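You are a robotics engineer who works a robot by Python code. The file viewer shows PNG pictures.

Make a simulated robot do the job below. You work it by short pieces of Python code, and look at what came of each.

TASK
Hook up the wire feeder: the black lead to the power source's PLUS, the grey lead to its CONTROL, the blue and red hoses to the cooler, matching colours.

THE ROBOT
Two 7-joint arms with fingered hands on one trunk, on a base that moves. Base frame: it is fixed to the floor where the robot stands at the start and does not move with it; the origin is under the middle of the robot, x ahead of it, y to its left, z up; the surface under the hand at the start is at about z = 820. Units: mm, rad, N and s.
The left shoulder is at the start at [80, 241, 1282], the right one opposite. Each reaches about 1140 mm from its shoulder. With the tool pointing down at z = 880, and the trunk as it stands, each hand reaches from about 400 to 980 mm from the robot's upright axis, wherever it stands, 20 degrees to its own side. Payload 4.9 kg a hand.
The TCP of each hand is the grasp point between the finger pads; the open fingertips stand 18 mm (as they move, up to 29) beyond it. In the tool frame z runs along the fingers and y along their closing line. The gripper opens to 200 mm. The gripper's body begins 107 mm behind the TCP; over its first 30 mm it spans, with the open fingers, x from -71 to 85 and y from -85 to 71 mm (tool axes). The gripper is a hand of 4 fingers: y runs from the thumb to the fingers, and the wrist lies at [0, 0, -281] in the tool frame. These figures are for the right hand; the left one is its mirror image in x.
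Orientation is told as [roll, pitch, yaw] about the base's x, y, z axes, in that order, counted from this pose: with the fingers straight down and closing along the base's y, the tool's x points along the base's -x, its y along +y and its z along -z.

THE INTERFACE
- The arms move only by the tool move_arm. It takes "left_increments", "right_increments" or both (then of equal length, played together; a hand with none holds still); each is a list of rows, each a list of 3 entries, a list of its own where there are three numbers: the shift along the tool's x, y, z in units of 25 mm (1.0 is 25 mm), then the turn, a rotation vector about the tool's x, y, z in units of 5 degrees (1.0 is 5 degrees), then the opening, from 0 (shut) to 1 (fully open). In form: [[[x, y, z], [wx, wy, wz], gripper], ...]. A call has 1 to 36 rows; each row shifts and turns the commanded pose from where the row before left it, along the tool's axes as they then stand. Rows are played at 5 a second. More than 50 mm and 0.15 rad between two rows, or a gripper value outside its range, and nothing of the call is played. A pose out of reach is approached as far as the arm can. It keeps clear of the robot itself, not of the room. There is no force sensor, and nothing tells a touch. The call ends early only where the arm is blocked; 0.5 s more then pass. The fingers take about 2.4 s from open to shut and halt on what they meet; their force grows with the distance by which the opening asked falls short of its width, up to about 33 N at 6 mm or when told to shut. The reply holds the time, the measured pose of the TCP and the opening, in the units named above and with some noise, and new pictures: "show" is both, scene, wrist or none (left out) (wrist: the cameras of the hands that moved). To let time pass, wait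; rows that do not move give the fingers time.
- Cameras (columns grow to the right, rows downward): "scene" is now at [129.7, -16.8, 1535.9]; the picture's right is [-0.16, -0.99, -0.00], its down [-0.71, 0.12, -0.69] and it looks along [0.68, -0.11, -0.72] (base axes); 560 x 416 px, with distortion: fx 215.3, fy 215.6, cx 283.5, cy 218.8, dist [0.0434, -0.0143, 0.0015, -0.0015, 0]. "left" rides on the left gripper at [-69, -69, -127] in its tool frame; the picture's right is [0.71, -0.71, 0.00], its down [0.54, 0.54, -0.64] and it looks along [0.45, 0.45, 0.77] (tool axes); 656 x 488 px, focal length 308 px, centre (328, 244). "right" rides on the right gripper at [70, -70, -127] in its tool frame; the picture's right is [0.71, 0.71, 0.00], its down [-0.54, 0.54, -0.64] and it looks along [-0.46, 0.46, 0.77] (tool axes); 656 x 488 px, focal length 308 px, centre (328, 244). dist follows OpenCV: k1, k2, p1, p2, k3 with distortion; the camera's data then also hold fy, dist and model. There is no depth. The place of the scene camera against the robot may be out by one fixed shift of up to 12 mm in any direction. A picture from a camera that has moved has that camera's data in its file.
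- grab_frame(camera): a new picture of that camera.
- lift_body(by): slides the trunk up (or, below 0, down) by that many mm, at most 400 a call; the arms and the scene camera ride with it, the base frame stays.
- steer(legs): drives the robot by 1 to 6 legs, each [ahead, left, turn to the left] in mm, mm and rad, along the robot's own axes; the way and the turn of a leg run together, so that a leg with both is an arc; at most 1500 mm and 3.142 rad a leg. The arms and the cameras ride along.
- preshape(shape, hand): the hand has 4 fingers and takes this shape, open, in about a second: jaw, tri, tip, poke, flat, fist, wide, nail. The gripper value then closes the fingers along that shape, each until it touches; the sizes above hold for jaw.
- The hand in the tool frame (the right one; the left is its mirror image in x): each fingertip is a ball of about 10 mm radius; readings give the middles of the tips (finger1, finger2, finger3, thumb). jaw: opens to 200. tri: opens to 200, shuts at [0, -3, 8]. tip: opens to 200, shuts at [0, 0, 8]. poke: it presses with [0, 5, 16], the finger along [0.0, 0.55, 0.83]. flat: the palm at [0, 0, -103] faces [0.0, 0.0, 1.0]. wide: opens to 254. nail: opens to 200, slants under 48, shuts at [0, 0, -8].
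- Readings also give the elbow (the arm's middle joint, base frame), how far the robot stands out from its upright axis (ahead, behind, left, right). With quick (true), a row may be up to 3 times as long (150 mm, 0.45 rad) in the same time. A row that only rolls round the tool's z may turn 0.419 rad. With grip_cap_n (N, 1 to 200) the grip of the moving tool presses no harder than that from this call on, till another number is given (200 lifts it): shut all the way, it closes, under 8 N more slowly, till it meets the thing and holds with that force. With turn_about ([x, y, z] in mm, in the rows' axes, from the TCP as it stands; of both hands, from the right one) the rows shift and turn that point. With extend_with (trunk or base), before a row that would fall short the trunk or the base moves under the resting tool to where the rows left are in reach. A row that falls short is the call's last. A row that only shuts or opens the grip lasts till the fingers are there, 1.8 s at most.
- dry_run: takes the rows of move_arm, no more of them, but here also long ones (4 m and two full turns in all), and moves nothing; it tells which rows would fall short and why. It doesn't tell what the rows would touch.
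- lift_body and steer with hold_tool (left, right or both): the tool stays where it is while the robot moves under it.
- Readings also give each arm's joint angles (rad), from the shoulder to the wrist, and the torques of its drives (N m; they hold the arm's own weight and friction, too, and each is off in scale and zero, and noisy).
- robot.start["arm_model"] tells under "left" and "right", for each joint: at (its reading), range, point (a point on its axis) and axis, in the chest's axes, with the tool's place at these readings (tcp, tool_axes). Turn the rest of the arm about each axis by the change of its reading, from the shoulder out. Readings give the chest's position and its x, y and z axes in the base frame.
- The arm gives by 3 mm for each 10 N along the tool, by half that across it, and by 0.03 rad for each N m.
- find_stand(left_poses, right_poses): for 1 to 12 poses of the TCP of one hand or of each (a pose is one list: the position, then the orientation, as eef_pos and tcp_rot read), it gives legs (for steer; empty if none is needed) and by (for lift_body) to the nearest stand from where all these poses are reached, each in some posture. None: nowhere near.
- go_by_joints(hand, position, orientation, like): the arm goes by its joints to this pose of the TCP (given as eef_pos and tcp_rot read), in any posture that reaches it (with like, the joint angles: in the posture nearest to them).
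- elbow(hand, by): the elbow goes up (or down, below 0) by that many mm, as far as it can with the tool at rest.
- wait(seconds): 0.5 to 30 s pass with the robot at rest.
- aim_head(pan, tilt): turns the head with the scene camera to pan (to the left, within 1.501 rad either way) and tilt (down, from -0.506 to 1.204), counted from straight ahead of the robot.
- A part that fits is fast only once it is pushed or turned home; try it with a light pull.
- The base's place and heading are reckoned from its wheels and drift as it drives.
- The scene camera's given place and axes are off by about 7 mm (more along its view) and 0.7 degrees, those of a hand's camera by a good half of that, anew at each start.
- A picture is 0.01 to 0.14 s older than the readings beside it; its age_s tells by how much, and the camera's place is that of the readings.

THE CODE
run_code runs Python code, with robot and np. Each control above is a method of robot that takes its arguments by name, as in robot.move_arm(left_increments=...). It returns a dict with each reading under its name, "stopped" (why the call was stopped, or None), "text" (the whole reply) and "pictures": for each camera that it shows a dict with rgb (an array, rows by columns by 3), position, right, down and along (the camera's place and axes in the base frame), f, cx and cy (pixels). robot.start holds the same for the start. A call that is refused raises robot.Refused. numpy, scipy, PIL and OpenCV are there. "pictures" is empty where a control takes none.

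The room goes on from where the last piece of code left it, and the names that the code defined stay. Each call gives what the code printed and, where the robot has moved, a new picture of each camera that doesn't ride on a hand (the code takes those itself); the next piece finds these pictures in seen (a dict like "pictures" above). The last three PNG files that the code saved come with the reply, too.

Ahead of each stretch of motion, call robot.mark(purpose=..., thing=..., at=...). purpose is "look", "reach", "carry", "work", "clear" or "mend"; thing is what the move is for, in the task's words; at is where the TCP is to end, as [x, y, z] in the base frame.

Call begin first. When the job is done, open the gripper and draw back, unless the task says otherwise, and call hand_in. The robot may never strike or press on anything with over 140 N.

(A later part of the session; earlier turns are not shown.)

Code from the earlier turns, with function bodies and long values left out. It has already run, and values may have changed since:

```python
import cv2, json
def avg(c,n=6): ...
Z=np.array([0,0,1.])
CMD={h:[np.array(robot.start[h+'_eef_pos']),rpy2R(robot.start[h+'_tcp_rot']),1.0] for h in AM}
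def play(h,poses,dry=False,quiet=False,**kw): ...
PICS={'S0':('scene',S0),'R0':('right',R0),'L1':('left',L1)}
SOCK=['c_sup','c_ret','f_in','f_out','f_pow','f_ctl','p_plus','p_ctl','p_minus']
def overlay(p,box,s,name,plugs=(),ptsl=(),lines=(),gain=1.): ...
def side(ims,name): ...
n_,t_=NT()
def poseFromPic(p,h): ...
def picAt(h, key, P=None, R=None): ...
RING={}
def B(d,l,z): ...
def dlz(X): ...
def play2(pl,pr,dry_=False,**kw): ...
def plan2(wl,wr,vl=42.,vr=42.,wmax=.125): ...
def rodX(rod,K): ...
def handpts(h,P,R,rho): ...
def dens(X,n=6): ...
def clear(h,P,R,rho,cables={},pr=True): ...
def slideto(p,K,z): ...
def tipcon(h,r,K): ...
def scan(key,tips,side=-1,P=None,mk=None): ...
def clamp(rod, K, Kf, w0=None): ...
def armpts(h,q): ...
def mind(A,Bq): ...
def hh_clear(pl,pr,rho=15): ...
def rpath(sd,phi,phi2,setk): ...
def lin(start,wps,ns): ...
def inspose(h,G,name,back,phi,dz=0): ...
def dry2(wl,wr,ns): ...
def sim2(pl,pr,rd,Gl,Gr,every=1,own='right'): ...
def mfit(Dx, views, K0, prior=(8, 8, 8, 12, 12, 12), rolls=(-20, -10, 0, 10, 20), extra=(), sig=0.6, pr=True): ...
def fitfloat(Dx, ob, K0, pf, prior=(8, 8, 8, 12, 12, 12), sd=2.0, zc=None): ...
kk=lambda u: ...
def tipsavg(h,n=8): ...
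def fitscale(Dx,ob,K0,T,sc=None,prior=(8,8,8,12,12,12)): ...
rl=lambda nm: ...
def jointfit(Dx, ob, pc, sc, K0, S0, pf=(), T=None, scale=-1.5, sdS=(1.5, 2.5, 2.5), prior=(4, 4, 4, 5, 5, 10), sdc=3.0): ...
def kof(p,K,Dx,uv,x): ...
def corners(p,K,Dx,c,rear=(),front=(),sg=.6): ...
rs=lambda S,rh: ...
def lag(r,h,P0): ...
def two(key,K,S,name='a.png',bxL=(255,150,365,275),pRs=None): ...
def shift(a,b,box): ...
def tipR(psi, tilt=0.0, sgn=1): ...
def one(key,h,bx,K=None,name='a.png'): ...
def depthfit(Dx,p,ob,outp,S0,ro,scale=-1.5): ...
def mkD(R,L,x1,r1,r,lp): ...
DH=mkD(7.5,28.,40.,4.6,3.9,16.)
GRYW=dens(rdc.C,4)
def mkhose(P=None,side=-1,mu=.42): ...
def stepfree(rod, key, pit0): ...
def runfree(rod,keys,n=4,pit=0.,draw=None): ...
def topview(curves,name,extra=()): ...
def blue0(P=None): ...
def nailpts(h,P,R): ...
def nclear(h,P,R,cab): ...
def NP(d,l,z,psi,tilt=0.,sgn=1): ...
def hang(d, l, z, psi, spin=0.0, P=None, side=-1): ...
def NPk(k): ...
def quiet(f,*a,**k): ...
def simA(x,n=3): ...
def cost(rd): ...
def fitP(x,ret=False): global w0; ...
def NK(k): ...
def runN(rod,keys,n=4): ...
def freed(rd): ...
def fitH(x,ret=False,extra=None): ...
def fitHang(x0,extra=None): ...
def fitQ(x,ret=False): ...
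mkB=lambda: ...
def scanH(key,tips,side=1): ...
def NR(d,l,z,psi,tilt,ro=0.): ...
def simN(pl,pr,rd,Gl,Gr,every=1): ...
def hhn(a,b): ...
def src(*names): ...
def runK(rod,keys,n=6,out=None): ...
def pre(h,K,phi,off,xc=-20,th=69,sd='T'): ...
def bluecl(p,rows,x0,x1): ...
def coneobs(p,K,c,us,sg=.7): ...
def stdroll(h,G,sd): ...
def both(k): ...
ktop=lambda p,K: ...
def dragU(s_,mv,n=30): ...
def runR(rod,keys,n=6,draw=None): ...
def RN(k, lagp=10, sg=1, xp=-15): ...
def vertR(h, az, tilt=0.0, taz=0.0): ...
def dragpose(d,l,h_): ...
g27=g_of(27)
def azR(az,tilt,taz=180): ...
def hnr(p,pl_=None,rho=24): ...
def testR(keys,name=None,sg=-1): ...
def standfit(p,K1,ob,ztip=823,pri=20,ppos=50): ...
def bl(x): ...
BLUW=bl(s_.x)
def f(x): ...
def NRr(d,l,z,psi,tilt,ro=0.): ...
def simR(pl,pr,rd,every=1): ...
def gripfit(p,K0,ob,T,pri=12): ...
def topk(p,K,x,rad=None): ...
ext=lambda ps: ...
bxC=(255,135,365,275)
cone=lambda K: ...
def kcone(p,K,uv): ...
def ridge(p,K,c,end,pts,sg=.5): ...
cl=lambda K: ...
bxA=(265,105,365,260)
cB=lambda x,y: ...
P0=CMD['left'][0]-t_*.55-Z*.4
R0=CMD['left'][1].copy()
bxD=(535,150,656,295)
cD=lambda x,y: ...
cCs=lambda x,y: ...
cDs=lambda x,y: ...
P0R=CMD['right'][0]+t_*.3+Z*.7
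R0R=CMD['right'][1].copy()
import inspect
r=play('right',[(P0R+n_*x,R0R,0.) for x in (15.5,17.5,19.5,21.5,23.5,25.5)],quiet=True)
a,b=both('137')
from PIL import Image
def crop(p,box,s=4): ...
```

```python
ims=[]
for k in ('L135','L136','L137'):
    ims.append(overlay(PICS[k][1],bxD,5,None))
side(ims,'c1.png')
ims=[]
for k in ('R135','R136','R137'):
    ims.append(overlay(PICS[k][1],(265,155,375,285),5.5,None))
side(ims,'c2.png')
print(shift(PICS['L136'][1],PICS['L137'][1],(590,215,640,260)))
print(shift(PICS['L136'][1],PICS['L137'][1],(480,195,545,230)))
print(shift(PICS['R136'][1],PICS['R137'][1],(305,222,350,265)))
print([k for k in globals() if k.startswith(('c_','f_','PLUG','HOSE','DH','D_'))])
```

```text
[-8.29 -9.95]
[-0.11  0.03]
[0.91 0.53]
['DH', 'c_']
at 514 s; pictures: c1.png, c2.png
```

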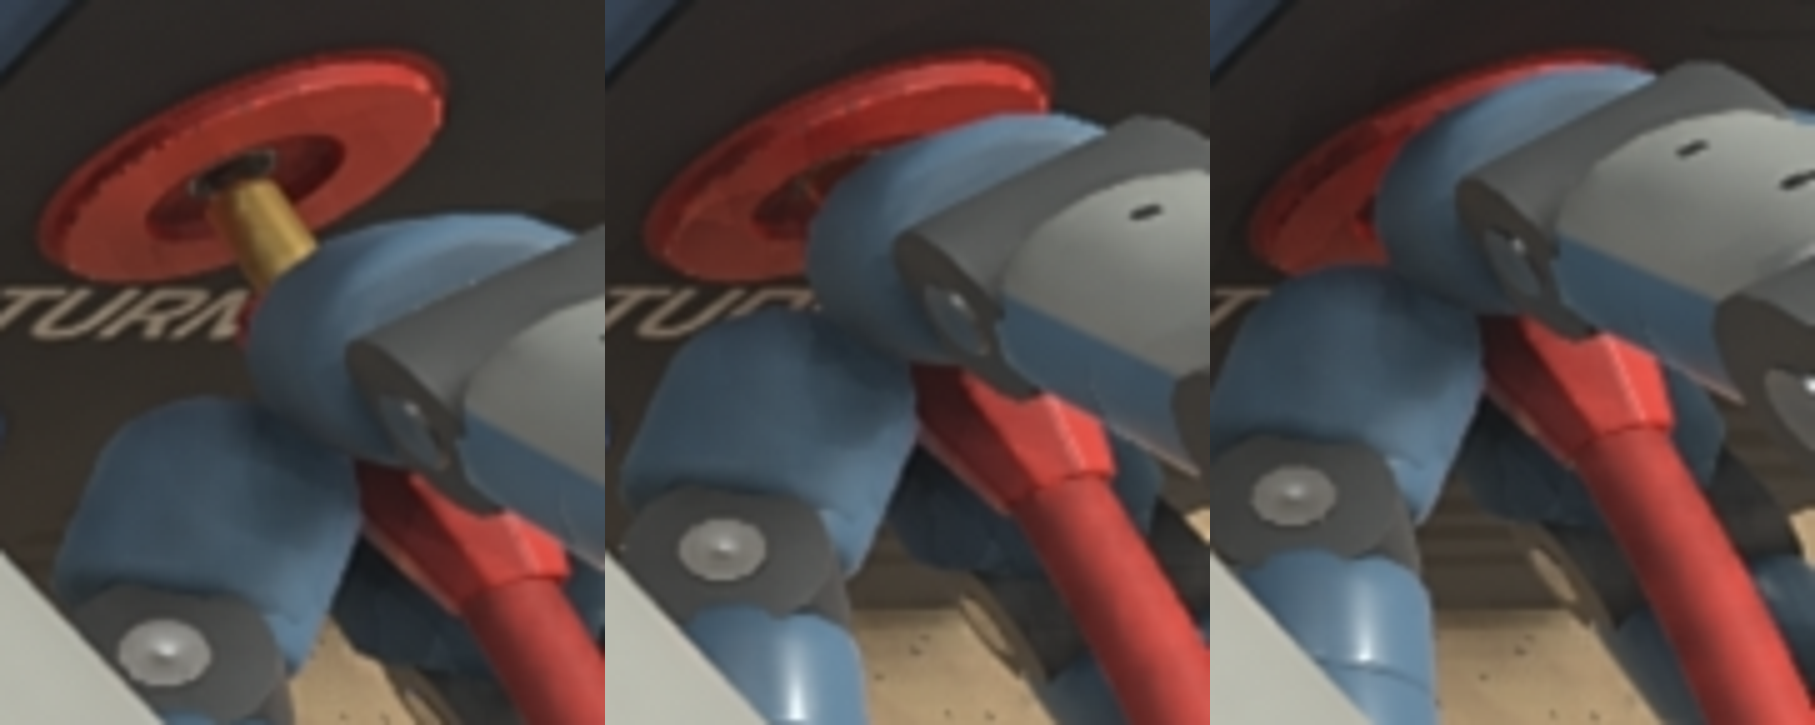

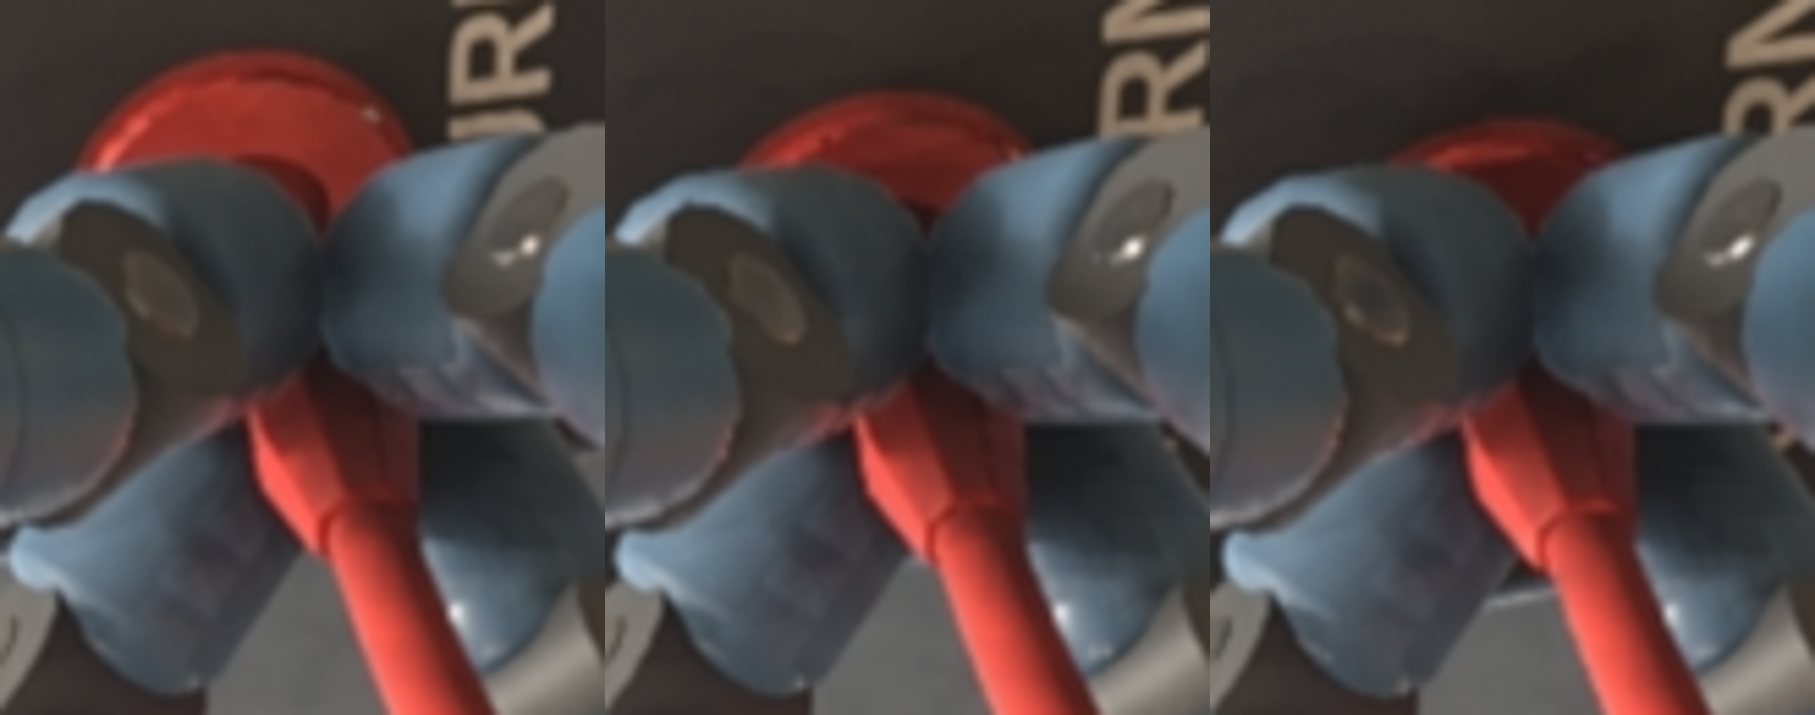

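```python
r=play('right',[(P0R+n_*x,R0R,0.) for x in (27.5,29.5)],quiet=True);lag(r,'right',P0R)
```

```text
t 515.0 cmd 29.5 reached d,l,z [21.6  2.   2.8] rot [ 0.2 -0.1  0.2] w 10.3 [[12.5, 0.4, 8.5], [-0.8, 14.9, 7.9], [-13.8, 0.0, 7.1], [-0.5, -13.4, 7.7]] None
at 515 s; pictures: scene
```

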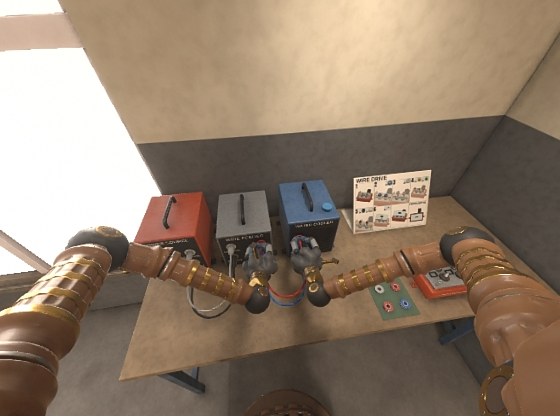

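```python
a,b=both('138')
side([overlay(PICS[k][1],bxD,5,None) for k in ('L137','L138')],'c1.png')
side([overlay(PICS[k][1],(265,155,375,285),5.5,None) for k in ('R137','R138')],'c2.png')
print('cone',shift(PICS['L137'][1],PICS['L138'][1],(588,212,630,245)))
print('ref',shift(PICS['L137'][1],PICS['L138'][1],(480,195,535,230)))
print('finger',shift(PICS['L137'][1],PICS['L138'][1],(575,170,630,205)))
print('own cone',shift(PICS['R137'][1],PICS['R138'][1],(305,222,350,265)))
```

```text
left [ 0.   0.4 -0.6]
right [-7.8  2.2  2.2]
cone [-1.16 -0.04]
ref [-0.05  0.02]
finger [-1.37 -0.38]
own cone [0.57 0.32]
at 515 s; pictures: c1.png, c2.png
```

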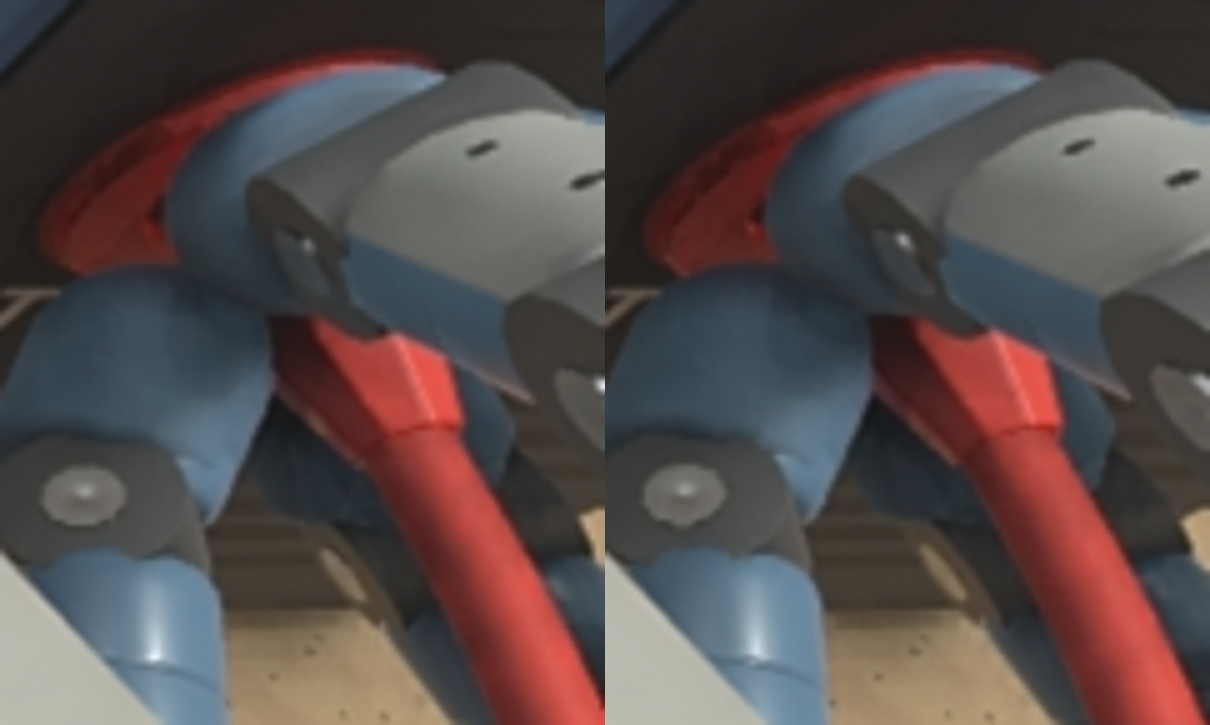

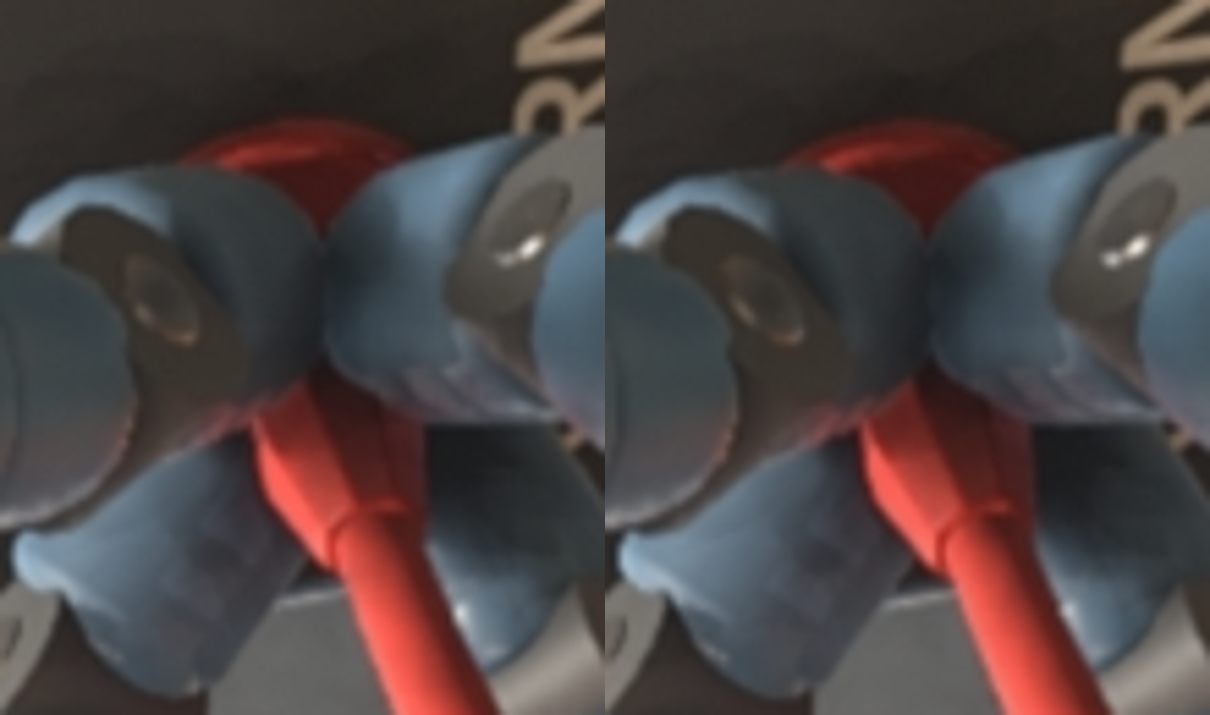

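```python
r=play('right',[(P0R+n_*x,R0R,0.) for x in (26,22.5,19.5,17.5)],quiet=True);lag(r,'right',P0R)
```

```text
t 516.0 cmd 17.5 reached d,l,z [20.6  1.9  2.8] rot [ 0.1 -0.2  0.2] w 9.6 [[12.5, 0.4, 8.5], [-0.5, 15.2, 8.8], [-13.8, 0.0, 7.1], [-0.5, -13.4, 7.7]] None
at 516 s; pictures: scene
```

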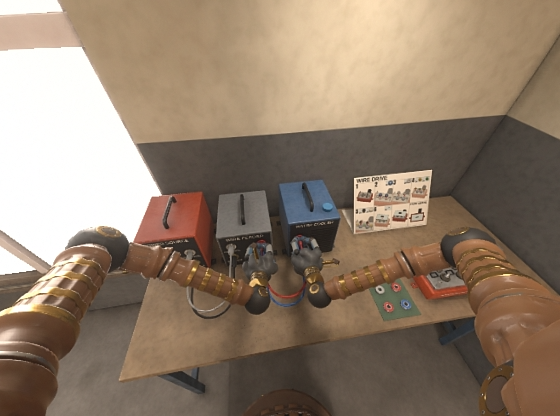

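```python
a,b=both('139')
side([overlay(PICS[k][1],bxD,5,None) for k in ('L137','L138','L139')],'c1.png')
side([overlay(PICS[k][1],(265,155,375,285),5.5,None) for k in ('R136','R138','R139')],'c2.png')
for k in ('L137','L138'):
    print(k,'cone',shift(PICS[k][1],PICS['L139'][1],(588,212,630,245)),'ref',shift(PICS[k][1],PICS['L139'][1],(480,195,535,230)),'finger',shift(PICS[k][1],PICS['L139'][1],(575,170,630,205)))
for k in ('R136','R137','R138'):print(k,'own cone',shift(PICS[k][1],PICS['R139'][1],(305,222,350,265)))
```

```text
left [ 0.2  0.7 -1.6]
right [3.2 1.5 2.5]
L137 cone [0.2  0.92] ref [ 0.15 -0.02] finger [0.73 1.36]
L138 cone [1.31 0.92] ref [ 0.18 -0.05] finger [2.19 1.82]
R136 own cone [1.41 0.51]
R137 own cone [ 0.44 -0.25]
R138 own cone [-0.16 -0.54]
at 516 s; pictures: c1.png, c2.png
```

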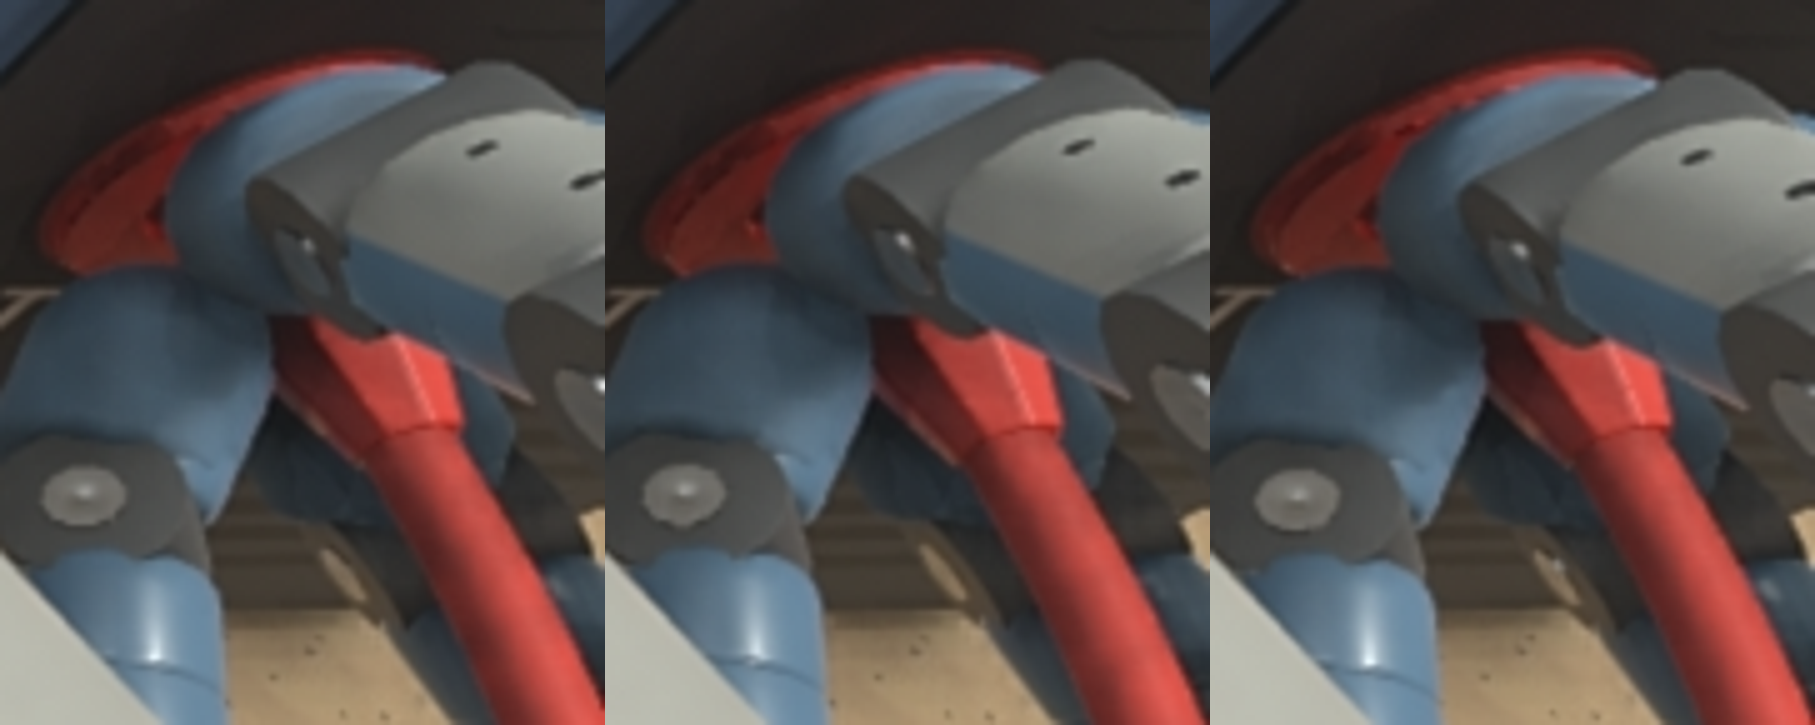

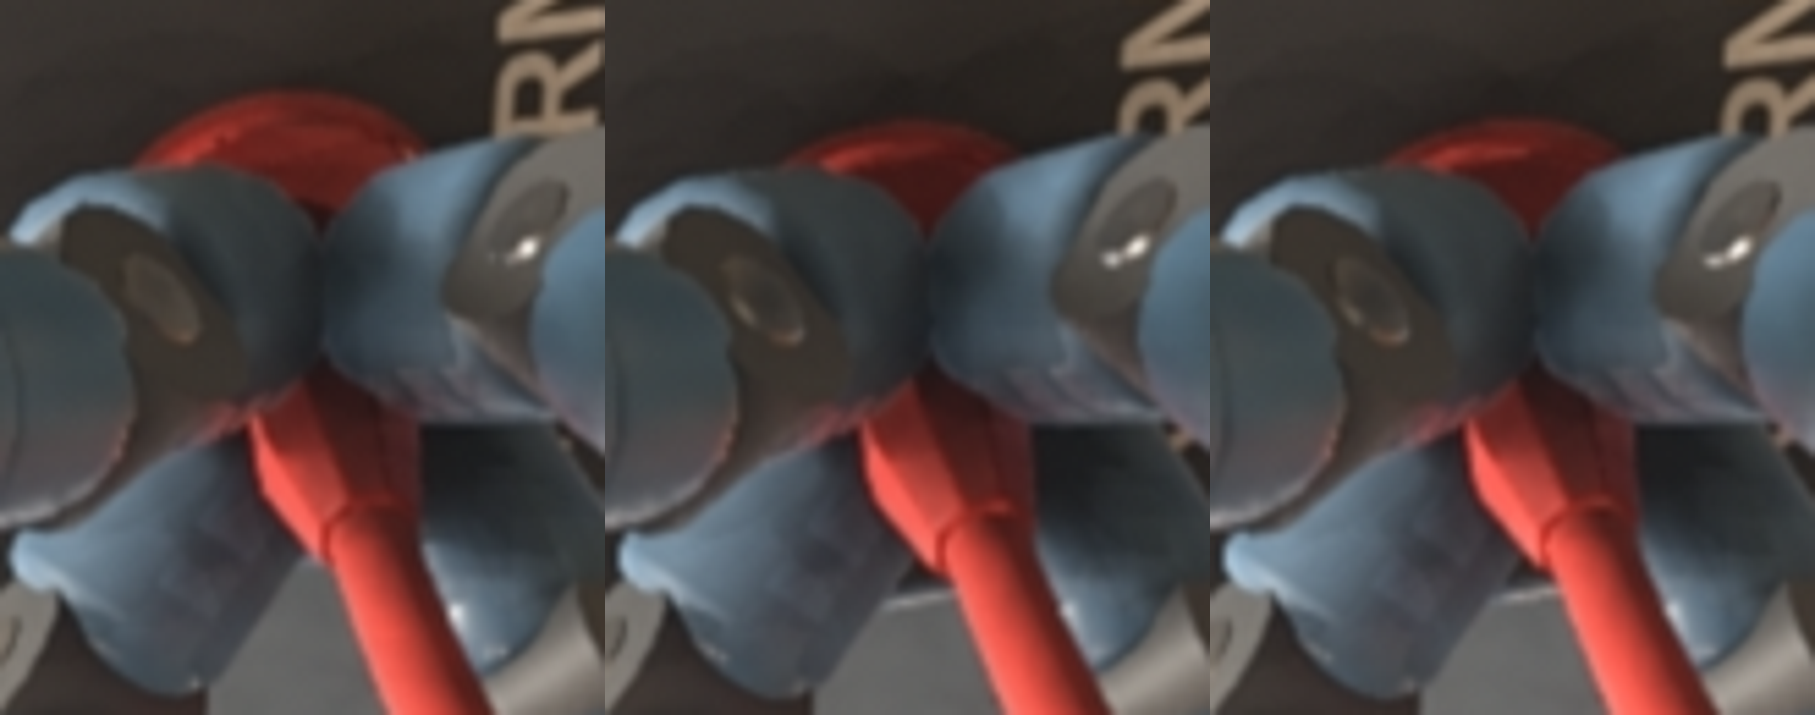

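```python
cab={'grey':GRYW,'blue':BLUW}
print(dlz(BLUW[[0,1,2,-3,-2,-1]]).round(0),dlz(GRYW[[0,-1]]).round(0))
for h,P,R,x0 in (('left',P0,R0,19),('right',P0R,R0R,20.5)):
    for x,rho in ((x0,14),(x0-1,18),(x0-3,22),(x0-5,27)):
        print(h,x,rho,end=' ');clear(h,P+n_*x,R,rho,cab)
    print(dlz(P+n_*x0).round(1),(np.c_[n_,t_,Z].T@R).round(2))
```

```text
[[ 815. -499.  896.]
 [ 802. -499.  896.]
 [ 788. -499.  896.]
 [ 788. -330.  895.]
 [ 802. -329.  896.]
 [ 815. -329.  896.]] [[ 768.  -29.  971.]
 [ 769. -200.  969.]]
left 19 14 {'bench': 113.5, 'box': 12.6, 'grey': 71.9, 'blue': 48.0, 'black': 83.0}
left 18 18 {'bench': 112.2, 'box': 11.9, 'grey': 71.5, 'blue': 45.7, 'black': 81.2}
left 16 22 {'bench': 111.0, 'box': 12.1, 'grey': 70.8, 'blue': 43.2, 'black': 79.4}
left 14 27 {'bench': 109.4, 'box': 12.0, 'grey': 69.9, 'blue': 39.7, 'black': 77.1}
[ 779.9 -332.7  976. ] [[-0.31 -0.2   0.93]
 [-0.76  0.65 -0.11]
 [-0.58 -0.74 -0.35]]
right 20.5 14 {'bench': 106.5, 'box': 6.7, 'grey': 244.1, 'blue': 42.0, 'black': 245.6}
right 19.5 18 {'bench': 105.3, 'box': 6.7, 'grey': 242.8, 'blue': 41.2, 'black': 243.9}
right 17.5 22 {'bench': 104.1, 'box': 7.7, 'grey': 241.6, 'blue': 40.4, 'black': 242.1}
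right 15.5 27 {'bench': 102.5, 'box': 8.4, 'grey': 240.1, 'blue': 38.4, 'black': 240.0}
[ 787.9 -503.   971.1] [[-0.18 -0.17  0.97]
 [-0.69  0.72 -0.  ]
 [-0.7  -0.67 -0.25]]
at 516 s; pictures: none, as the robot has not moved
```

```python
robot.mark(purpose="clear",thing="red hose plugs",at=(P0R+n_*15.5).tolist())
gs=(0.,.12,.2,g27)
pl=[(P0+n_*x,R0,g) for x,g in zip((19,18.5,17,15),gs)]
pr=[(P0R+n_*x,R0R,g) for x,g in zip((20,19.5,18,16),gs)]
r=play2(pl,pr)
```

```text
left t 518.1 stopped None pos [ 826.4 -146.4  975.8] err [-1.24  0.75 -0.21] rot err deg [ 0.03 -0.16  0.07] w 55.7
  q [0.337, 1.276, -2.356, 1.888, -0.239, -1.524, -1.628] elbow [550.3, 158.8, 1322.3] chest z 1477.3
  tips [[-37.3, 0.1, 7.7], [-0.8, 37.1, 8.6], [36.9, -0.4, 7.7], [-0.4, -38.0, 7.8]]
right t 518.1 stopped None pos [ 873.9 -308.6  973.2] err [0.17 2.66 2.1 ] rot err deg [ 0.13 -0.06  0.29] w 54.8
  q [0.808, 1.182, -2.419, 1.937, -0.586, -1.408, -0.248] elbow [635.8, -711.8, 1282.5] chest z 1477.3
  tips [[37.0, 0.0, 7.6], [-0.2, 37.8, 7.7], [-36.9, 0.0, 8.7], [-0.3, -38.2, 8.1]]
at 518 s; pictures: scene
```

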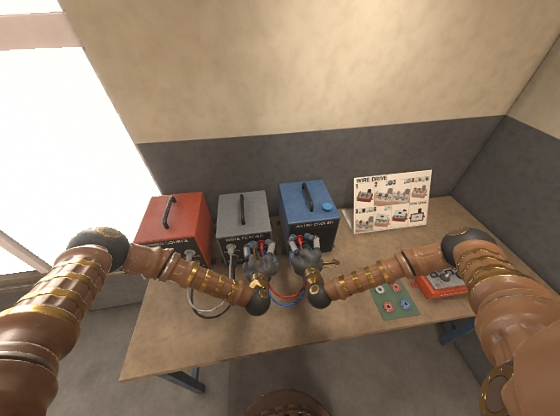

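```python
a,b=both('140')
Image.fromarray(np.hstack([a['rgb'],b['rgb']])).save('both.png')
side([overlay(a,(255,115,385,275),5.5,None,gain=1.3),overlay(b,(255,145,385,305),5.5,None,gain=1.3)],'c1.png')
side([overlay(a,bxD,5.5,None,gain=1.3),overlay(b,(270,320,380,420),7,None,gain=1.3)],'c2.png')
```

```text
left [ 0.5  0.3 -2.1]
right [0.7 2.  3.1]
at 518 s; pictures: both.png, c1.png, c2.png
```

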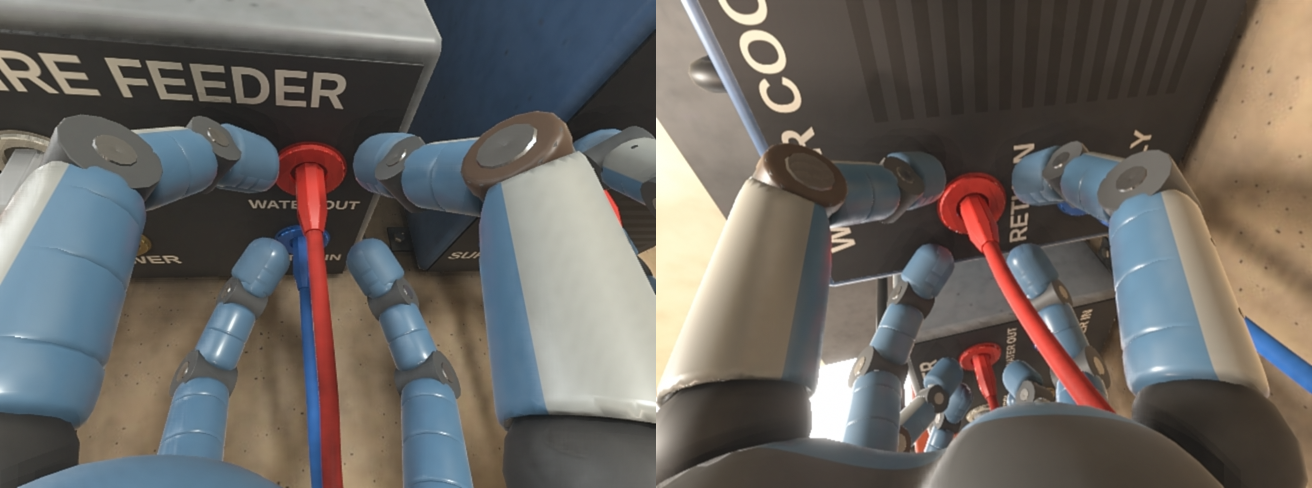

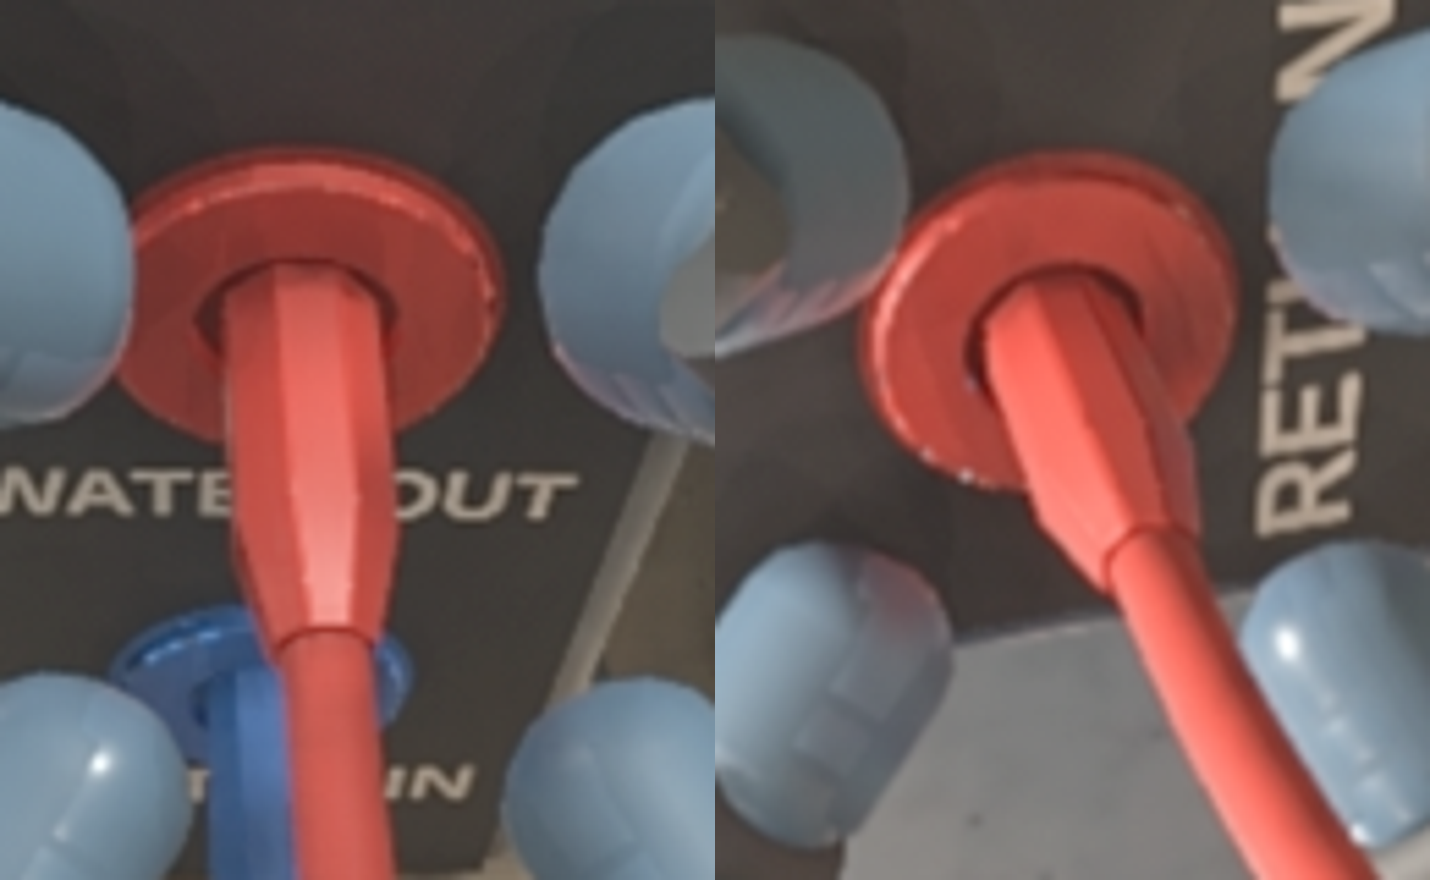

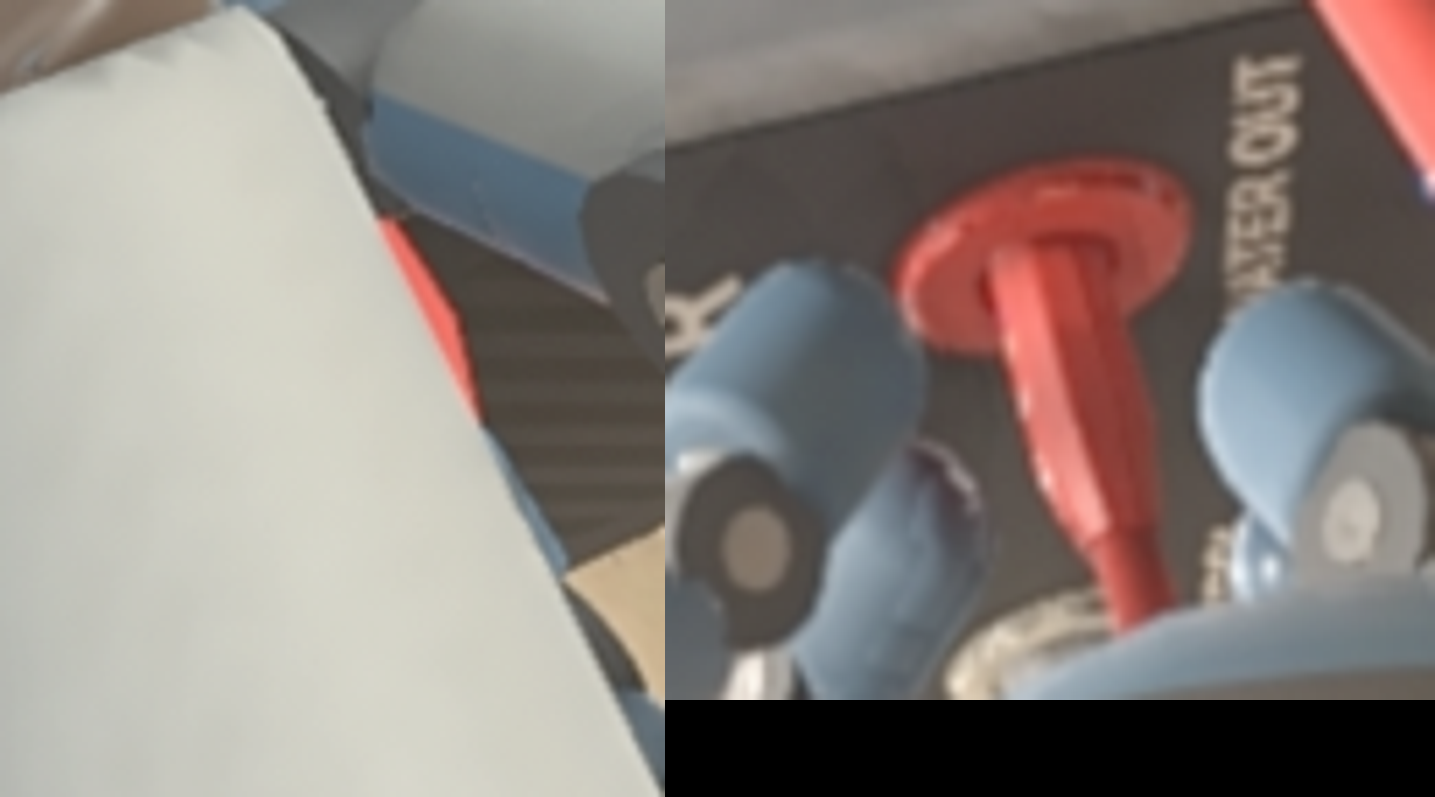

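```python
sc=avg('scene',6)
q=dlz(BLUW);print(q[::max(1,len(q)//14)].round(0))
RL=BLUW+np.array([0,0,78.])
ln=[(RL[i],RL[i+1]) for i in range(len(RL)-1)]
overlay(sc,(225,220,345,325),8,'c1.png',lines=ln)
side([overlay(a,(0,0,656,488),1.4,None,lines=ln[len(ln)//2+8:]),overlay(b,(0,0,656,488),1.4,None,lines=ln[:len(ln)//2-8])],'c2.png')
```

```text
[[ 815. -499.  896.]
 [ 767. -499.  896.]
 [ 732. -498.  896.]
 [ 697. -495.  892.]
 [ 664. -492.  885.]
 [ 632. -488.  876.]
 [ 601. -476.  869.]
 [ 578. -451.  864.]
 [ 567. -420.  862.]
 [ 570. -387.  860.]
 [ 589. -360.  862.]
 [ 617. -342.  866.]
 [ 649. -337.  875.]
 [ 681. -334.  884.]
 [ 715. -332.  890.]
 [ 749. -330.  894.]
 [ 788. -330.  895.]]
at 518 s; pictures: c1.png, c2.png
```

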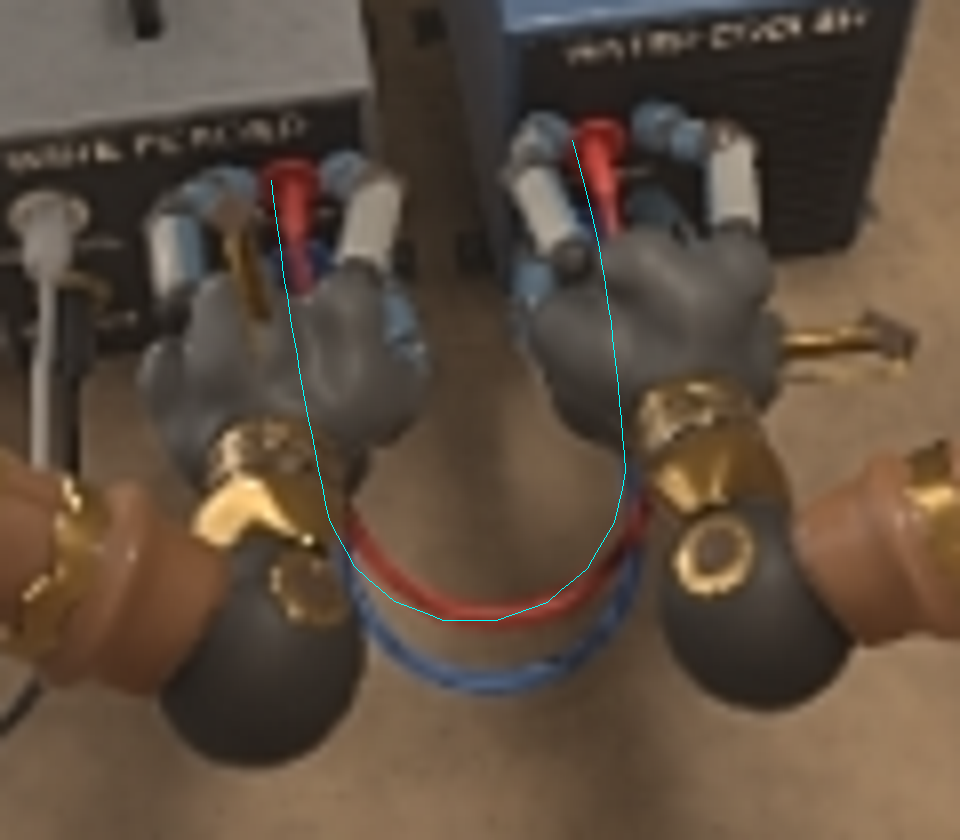

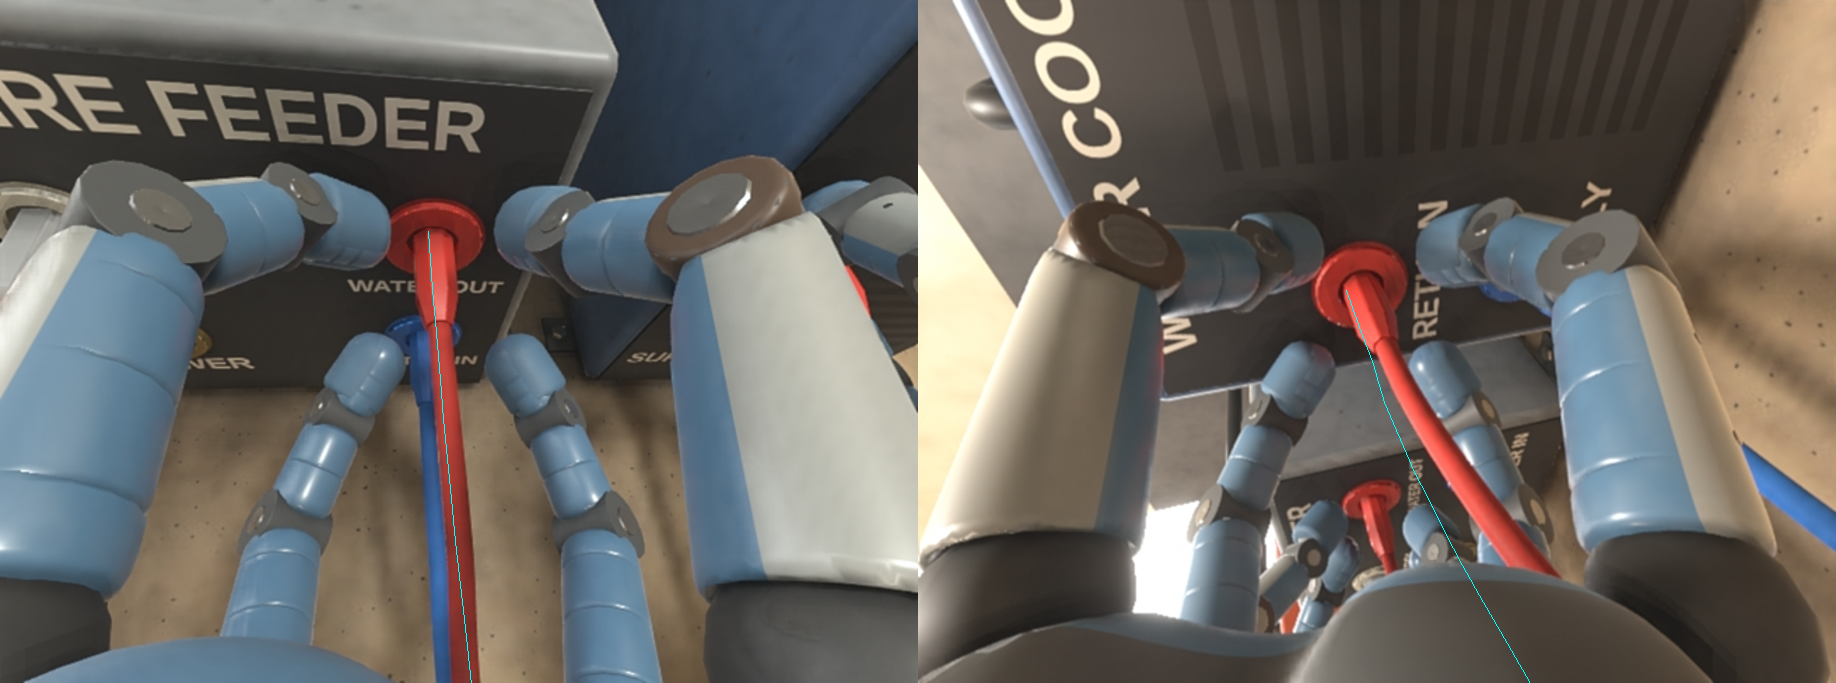

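```python
print(dlz(sc['position']))
PL,PR=CMD['left'][0],CMD['right'][0]
wl=[(PL-n_*8+Z*22,R0,g27+.02),(PL-n_*25+Z*55,R0,g27+.06),(PL-n_*85+t_*35+Z*120,R0,.6),(B(590,-170,1130),R0,1.)]
wr=[(PR-n_*8+Z*22,R0R,g27+.02),(PR-n_*25+Z*55,R0R,g27+.06),(PR-n_*85-t_*25+Z*120,R0R,.6),(B(620,-630,1130),R0R,1.)]
pl,pr=plan2(wl,wr,vl=26,vr=26)
cab={'grey':GRYW,'blue':BLUW,'red':RL}
rho_of=lambda g:(g*100+10)/2**.5
for p_l,p_r in zip(pl,pr):
    cl=clear('left',p_l[0],p_l[1],rho_of(p_l[2]),cab,False);cr=clear('right',p_r[0],p_r[1],rho_of(p_r[2]),cab,False)
    print(dlz(p_l[0]).round(0),dlz(p_r[0]).round(0),round(p_l[2],2),round(p_r[2],2),{k:int(v) for k,v in cl.items() if v<60},{k:int(v) for k,v in cr.items() if v<60},int(hh_clear(p_l,p_r,rho_of(max(p_l[2],p_r[2])))))
x=play2(pl,pr,True)
```

```text
[ 218.88 -341.77 1733.2 ]
[ 772. -333.  986.] [ 780. -503.  980.] 0.29 0.29 {'box': 14, 'blue': 49, 'red': 13} {'box': 10, 'blue': 46, 'red': 0} 52
[ 765. -333. 1005.] [ 774. -503.  997.] 0.31 0.31 {'box': 21, 'red': 8} {'box': 17, 'red': 11} 52
[ 753. -333. 1027.] [ 764. -503. 1017.] 0.34 0.33 {'box': 31, 'red': 17} {'box': 26, 'red': 15} 50
[ 740. -329. 1047.] [ 752. -504. 1035.] 0.38 0.36 {'box': 49, 'red': 34} {'box': 37, 'red': 24} 54
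[ 726. -321. 1065.] [ 739. -507. 1052.] 0.44 0.41 {'red': 53} {'box': 50, 'red': 35} 63
[ 711. -312. 1081.] [ 725. -513. 1067.] 0.51 0.47 {} {'red': 44} 73
[ 694. -300. 1094.] [ 710. -520. 1082.] 0.59 0.54 {} {'red': 54} 86
[ 676. -286. 1103.] [ 695. -530. 1093.] 0.66 0.62 {} {} 104
[ 660. -270. 1111.] [ 681. -543. 1103.] 0.73 0.69 {} {} 127
[ 645. -252. 1118.] [ 667. -558. 1112.] 0.79 0.75 {} {} 151
[ 630. -233. 1123.] [ 655. -574. 1119.] 0.84 0.82 {} {} 179
[ 617. -213. 1127.] [ 643. -591. 1124.] 0.9 0.88 {} {} 209
[ 604. -193. 1129.] [ 631. -609. 1128.] 0.95 0.94 {} {} 241
[ 594. -177. 1130.] [ 624. -623. 1130.] 0.98 0.98 {} {} 266
[ 590. -170. 1130.] [ 620. -630. 1130.] 1.0 1.0 {} {} 278
15 ['left hand would fall short: row 13, 14, 15 (row 13: joint 4 at its end (1 is at the shoulder); short by 20.0 mm and 0.0 rad; the last pose is in reach with the trunk moved by 50.0 mm; with extend_with the robot looks for a place from which the rows are in reach)']
at 518 s; pictures: scene
```

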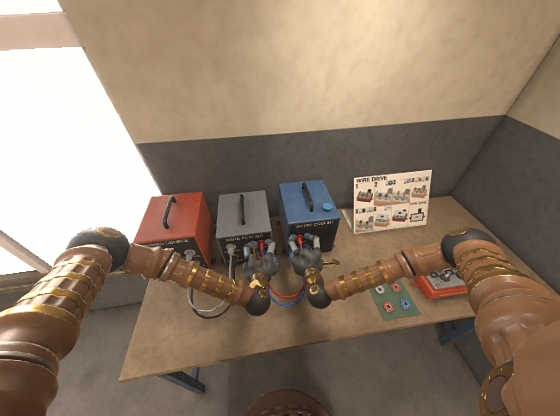

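```python
wl=[(PL-n_*8+Z*22,R0,g27+.02),(PL-n_*25+Z*55,R0,g27+.06),(PL-n_*80+t_*22+Z*110,R0,.6),(B(612,-235,1105),R0,1.)]
wr=[(PR-n_*8+Z*22,R0R,g27+.02),(PR-n_*25+Z*55,R0R,g27+.06),(PR-n_*80-t_*22+Z*110,R0R,.6),(B(620,-600,1105),R0R,1.)]
pl,pr=plan2(wl,wr,vl=26,vr=26)
for p_l,p_r in zip(pl,pr):
    cl=clear('left',p_l[0],p_l[1],rho_of(p_l[2]),cab,False);cr=clear('right',p_r[0],p_r[1],rho_of(p_r[2]),cab,False)
    print(dlz(p_l[0]).round(0),dlz(p_r[0]).round(0),round(p_l[2],2),round(p_r[2],2),{k:int(v) for k,v in cl.items() if v<90},{k:int(v) for k,v in cr.items() if v<90},int(hh_clear(p_l,p_r,rho_of(max(p_l[2],p_r[2])))))
x=play2(pl,pr,True)
```

```text
[ 772. -333.  987.] [ 780. -503.  982.] 0.29 0.29 {'box': 14, 'grey': 69, 'blue': 49, 'red': 13, 'black': 82} {'box': 11, 'blue': 47, 'red': 0} 52
[ 764. -333. 1006.] [ 772. -503. 1001.] 0.31 0.31 {'box': 21, 'grey': 70, 'blue': 67, 'red': 8} {'box': 18, 'blue': 64, 'red': 11} 51
[ 753. -333. 1028.] [ 760. -503. 1023.] 0.34 0.34 {'box': 32, 'grey': 77, 'blue': 87, 'red': 17} {'box': 30, 'blue': 84, 'red': 18} 50
[ 739. -329. 1048.] [ 746. -506. 1043.] 0.39 0.39 {'box': 51, 'grey': 85, 'red': 35} {'box': 43, 'red': 29} 54
[ 723. -323. 1066.] [ 730. -512. 1061.] 0.47 0.47 {'box': 74, 'red': 53} {'box': 61, 'red': 40} 62
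[ 705. -315. 1081.] [ 712. -520. 1076.] 0.56 0.56 {'red': 67} {'box': 83, 'red': 48} 73
[ 684. -304. 1090.] [ 692. -532. 1086.] 0.65 0.65 {'grey': 86, 'red': 73} {'red': 52} 88
[ 665. -290. 1097.] [ 674. -546. 1094.] 0.74 0.74 {'grey': 82, 'red': 76} {'red': 56} 107
[ 647. -273. 1101.] [ 656. -562. 1100.] 0.83 0.83 {'grey': 80, 'red': 80} {'red': 60} 129
[ 630. -256. 1104.] [ 638. -580. 1104.] 0.91 0.91 {'grey': 82, 'red': 83} {'red': 64} 153
[ 618. -242. 1105.] [ 626. -593. 1105.] 0.97 0.97 {'grey': 85, 'red': 86} {'red': 68} 173
[ 612. -235. 1105.] [ 620. -600. 1105.] 1.0 1.0 {'grey': 88, 'red': 87} {'red': 70} 182
12 ['every row is in reach']
at 518 s; pictures: scene
```

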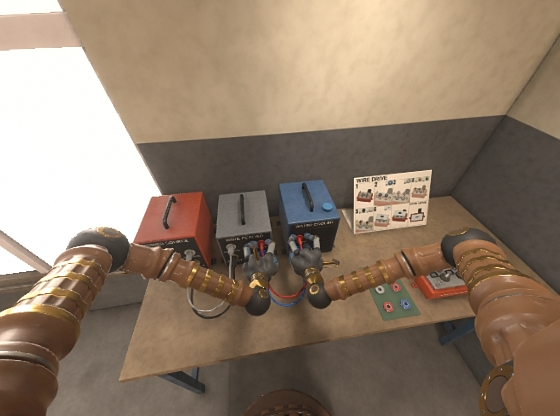

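```python
def ray_(p,u,v):
    x=p['along']+p['right']*(u-p['cx'])/p['f']+p['down']*(v-p['cy'])/p['f'];return x/np.linalg.norm(x)
def standout(p,ring,rear,dface):
    o=p['position'];r1=ray_(p,*ring);C=o+r1*(dface-dlz(o)[0])/(r1@n_)
    r2=ray_(p,*rear);s,_,_,_=np.linalg.lstsq(np.c_[r2,n_],C-o,rcond=None)
    X=o+r2*s[0];return dlz(C).round(1),round(s[1],1),(dlz(X)-dlz(C)).round(1)
aa=picAt('left','L140',P=poseFromPic(PICS['L140'][1],'left')[0]);bb=picAt('right','R140',P=poseFromPic(PICS['R140'][1],'right')[0])
print('left',standout(aa,(311.4-.5,170-.5),(314.6-.5,234.1-.5),813))
print('right',standout(bb,(315.5-.5,205-.5),(334.5-.5,248.3-.5),813))
print('left plug from right cam',standout(bb,(270+(1047-665)/7-.5,320+262/7-.5),(270+(1123-665)/7-.5,320+542/7-.5),813))
print(DH)
```

```text
left (array([ 813. , -331.7,  971.5]), np.float64(40.2), array([-40.2,   0.5,  -0.1]))
right (array([ 813. , -499.8,  972. ]), np.float64(41.6), array([-41.6,  -0.1,  -0.5]))
left plug from right cam (array([ 813. , -328.9,  970.8]), np.float64(38.6), array([-38.6,  -0. ,  -0.1]))
{'R': 7.5, 'L': 28.0, 'r': 3.9, 'lp': 16.0, 'lc': 12.0, 'x0': 28.0, 'x1': 40.0, 'x2': 40.0, 'r0': 7.5, 'r1': 4.6}
at 518 s; pictures: none, as the robot has not moved
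```

```python
print(RING);print(SOCK)
print([k for k in PICS if k[0] in 'LR' and k[1:].isdigit() and 100<=int(k[1:])<130])
overlay(a,(270,130,355,245),9,'c1.png',gain=1.3)
overlay(b,(272,160,360,262),10,'c2.png',gain=1.3)
```

```text
{'hole': array([ 6.67, -0.25]), 'rim': array([14.83, -2.7 ]), 'out': array([21.42, -0.1 ])}
['c_sup', 'c_ret', 'f_in', 'f_out', 'f_pow', 'f_ctl', 'p_plus', 'p_ctl', 'p_minus']
['L100', 'R100', 'L101', 'L102', 'L103', 'L104', 'R104', 'L105', 'R105', 'L106', 'R106', 'L107', 'R107', 'L108', 'R108', 'L109', 'R109', 'L110', 'R110', 'L111', 'R111', 'L112', 'R112', 'L113', 'R113', 'R114', 'R115', 'R116', 'L116', 'L117', 'R117', 'L118', 'L119', 'L120', 'L121', 'R121', 'L122', 'R122', 'L123', 'R123', 'R124', 'R125', 'R126', 'R127', 'R128', 'L129', 'R129']
at 518 s; pictures: c1.png, c2.png
```

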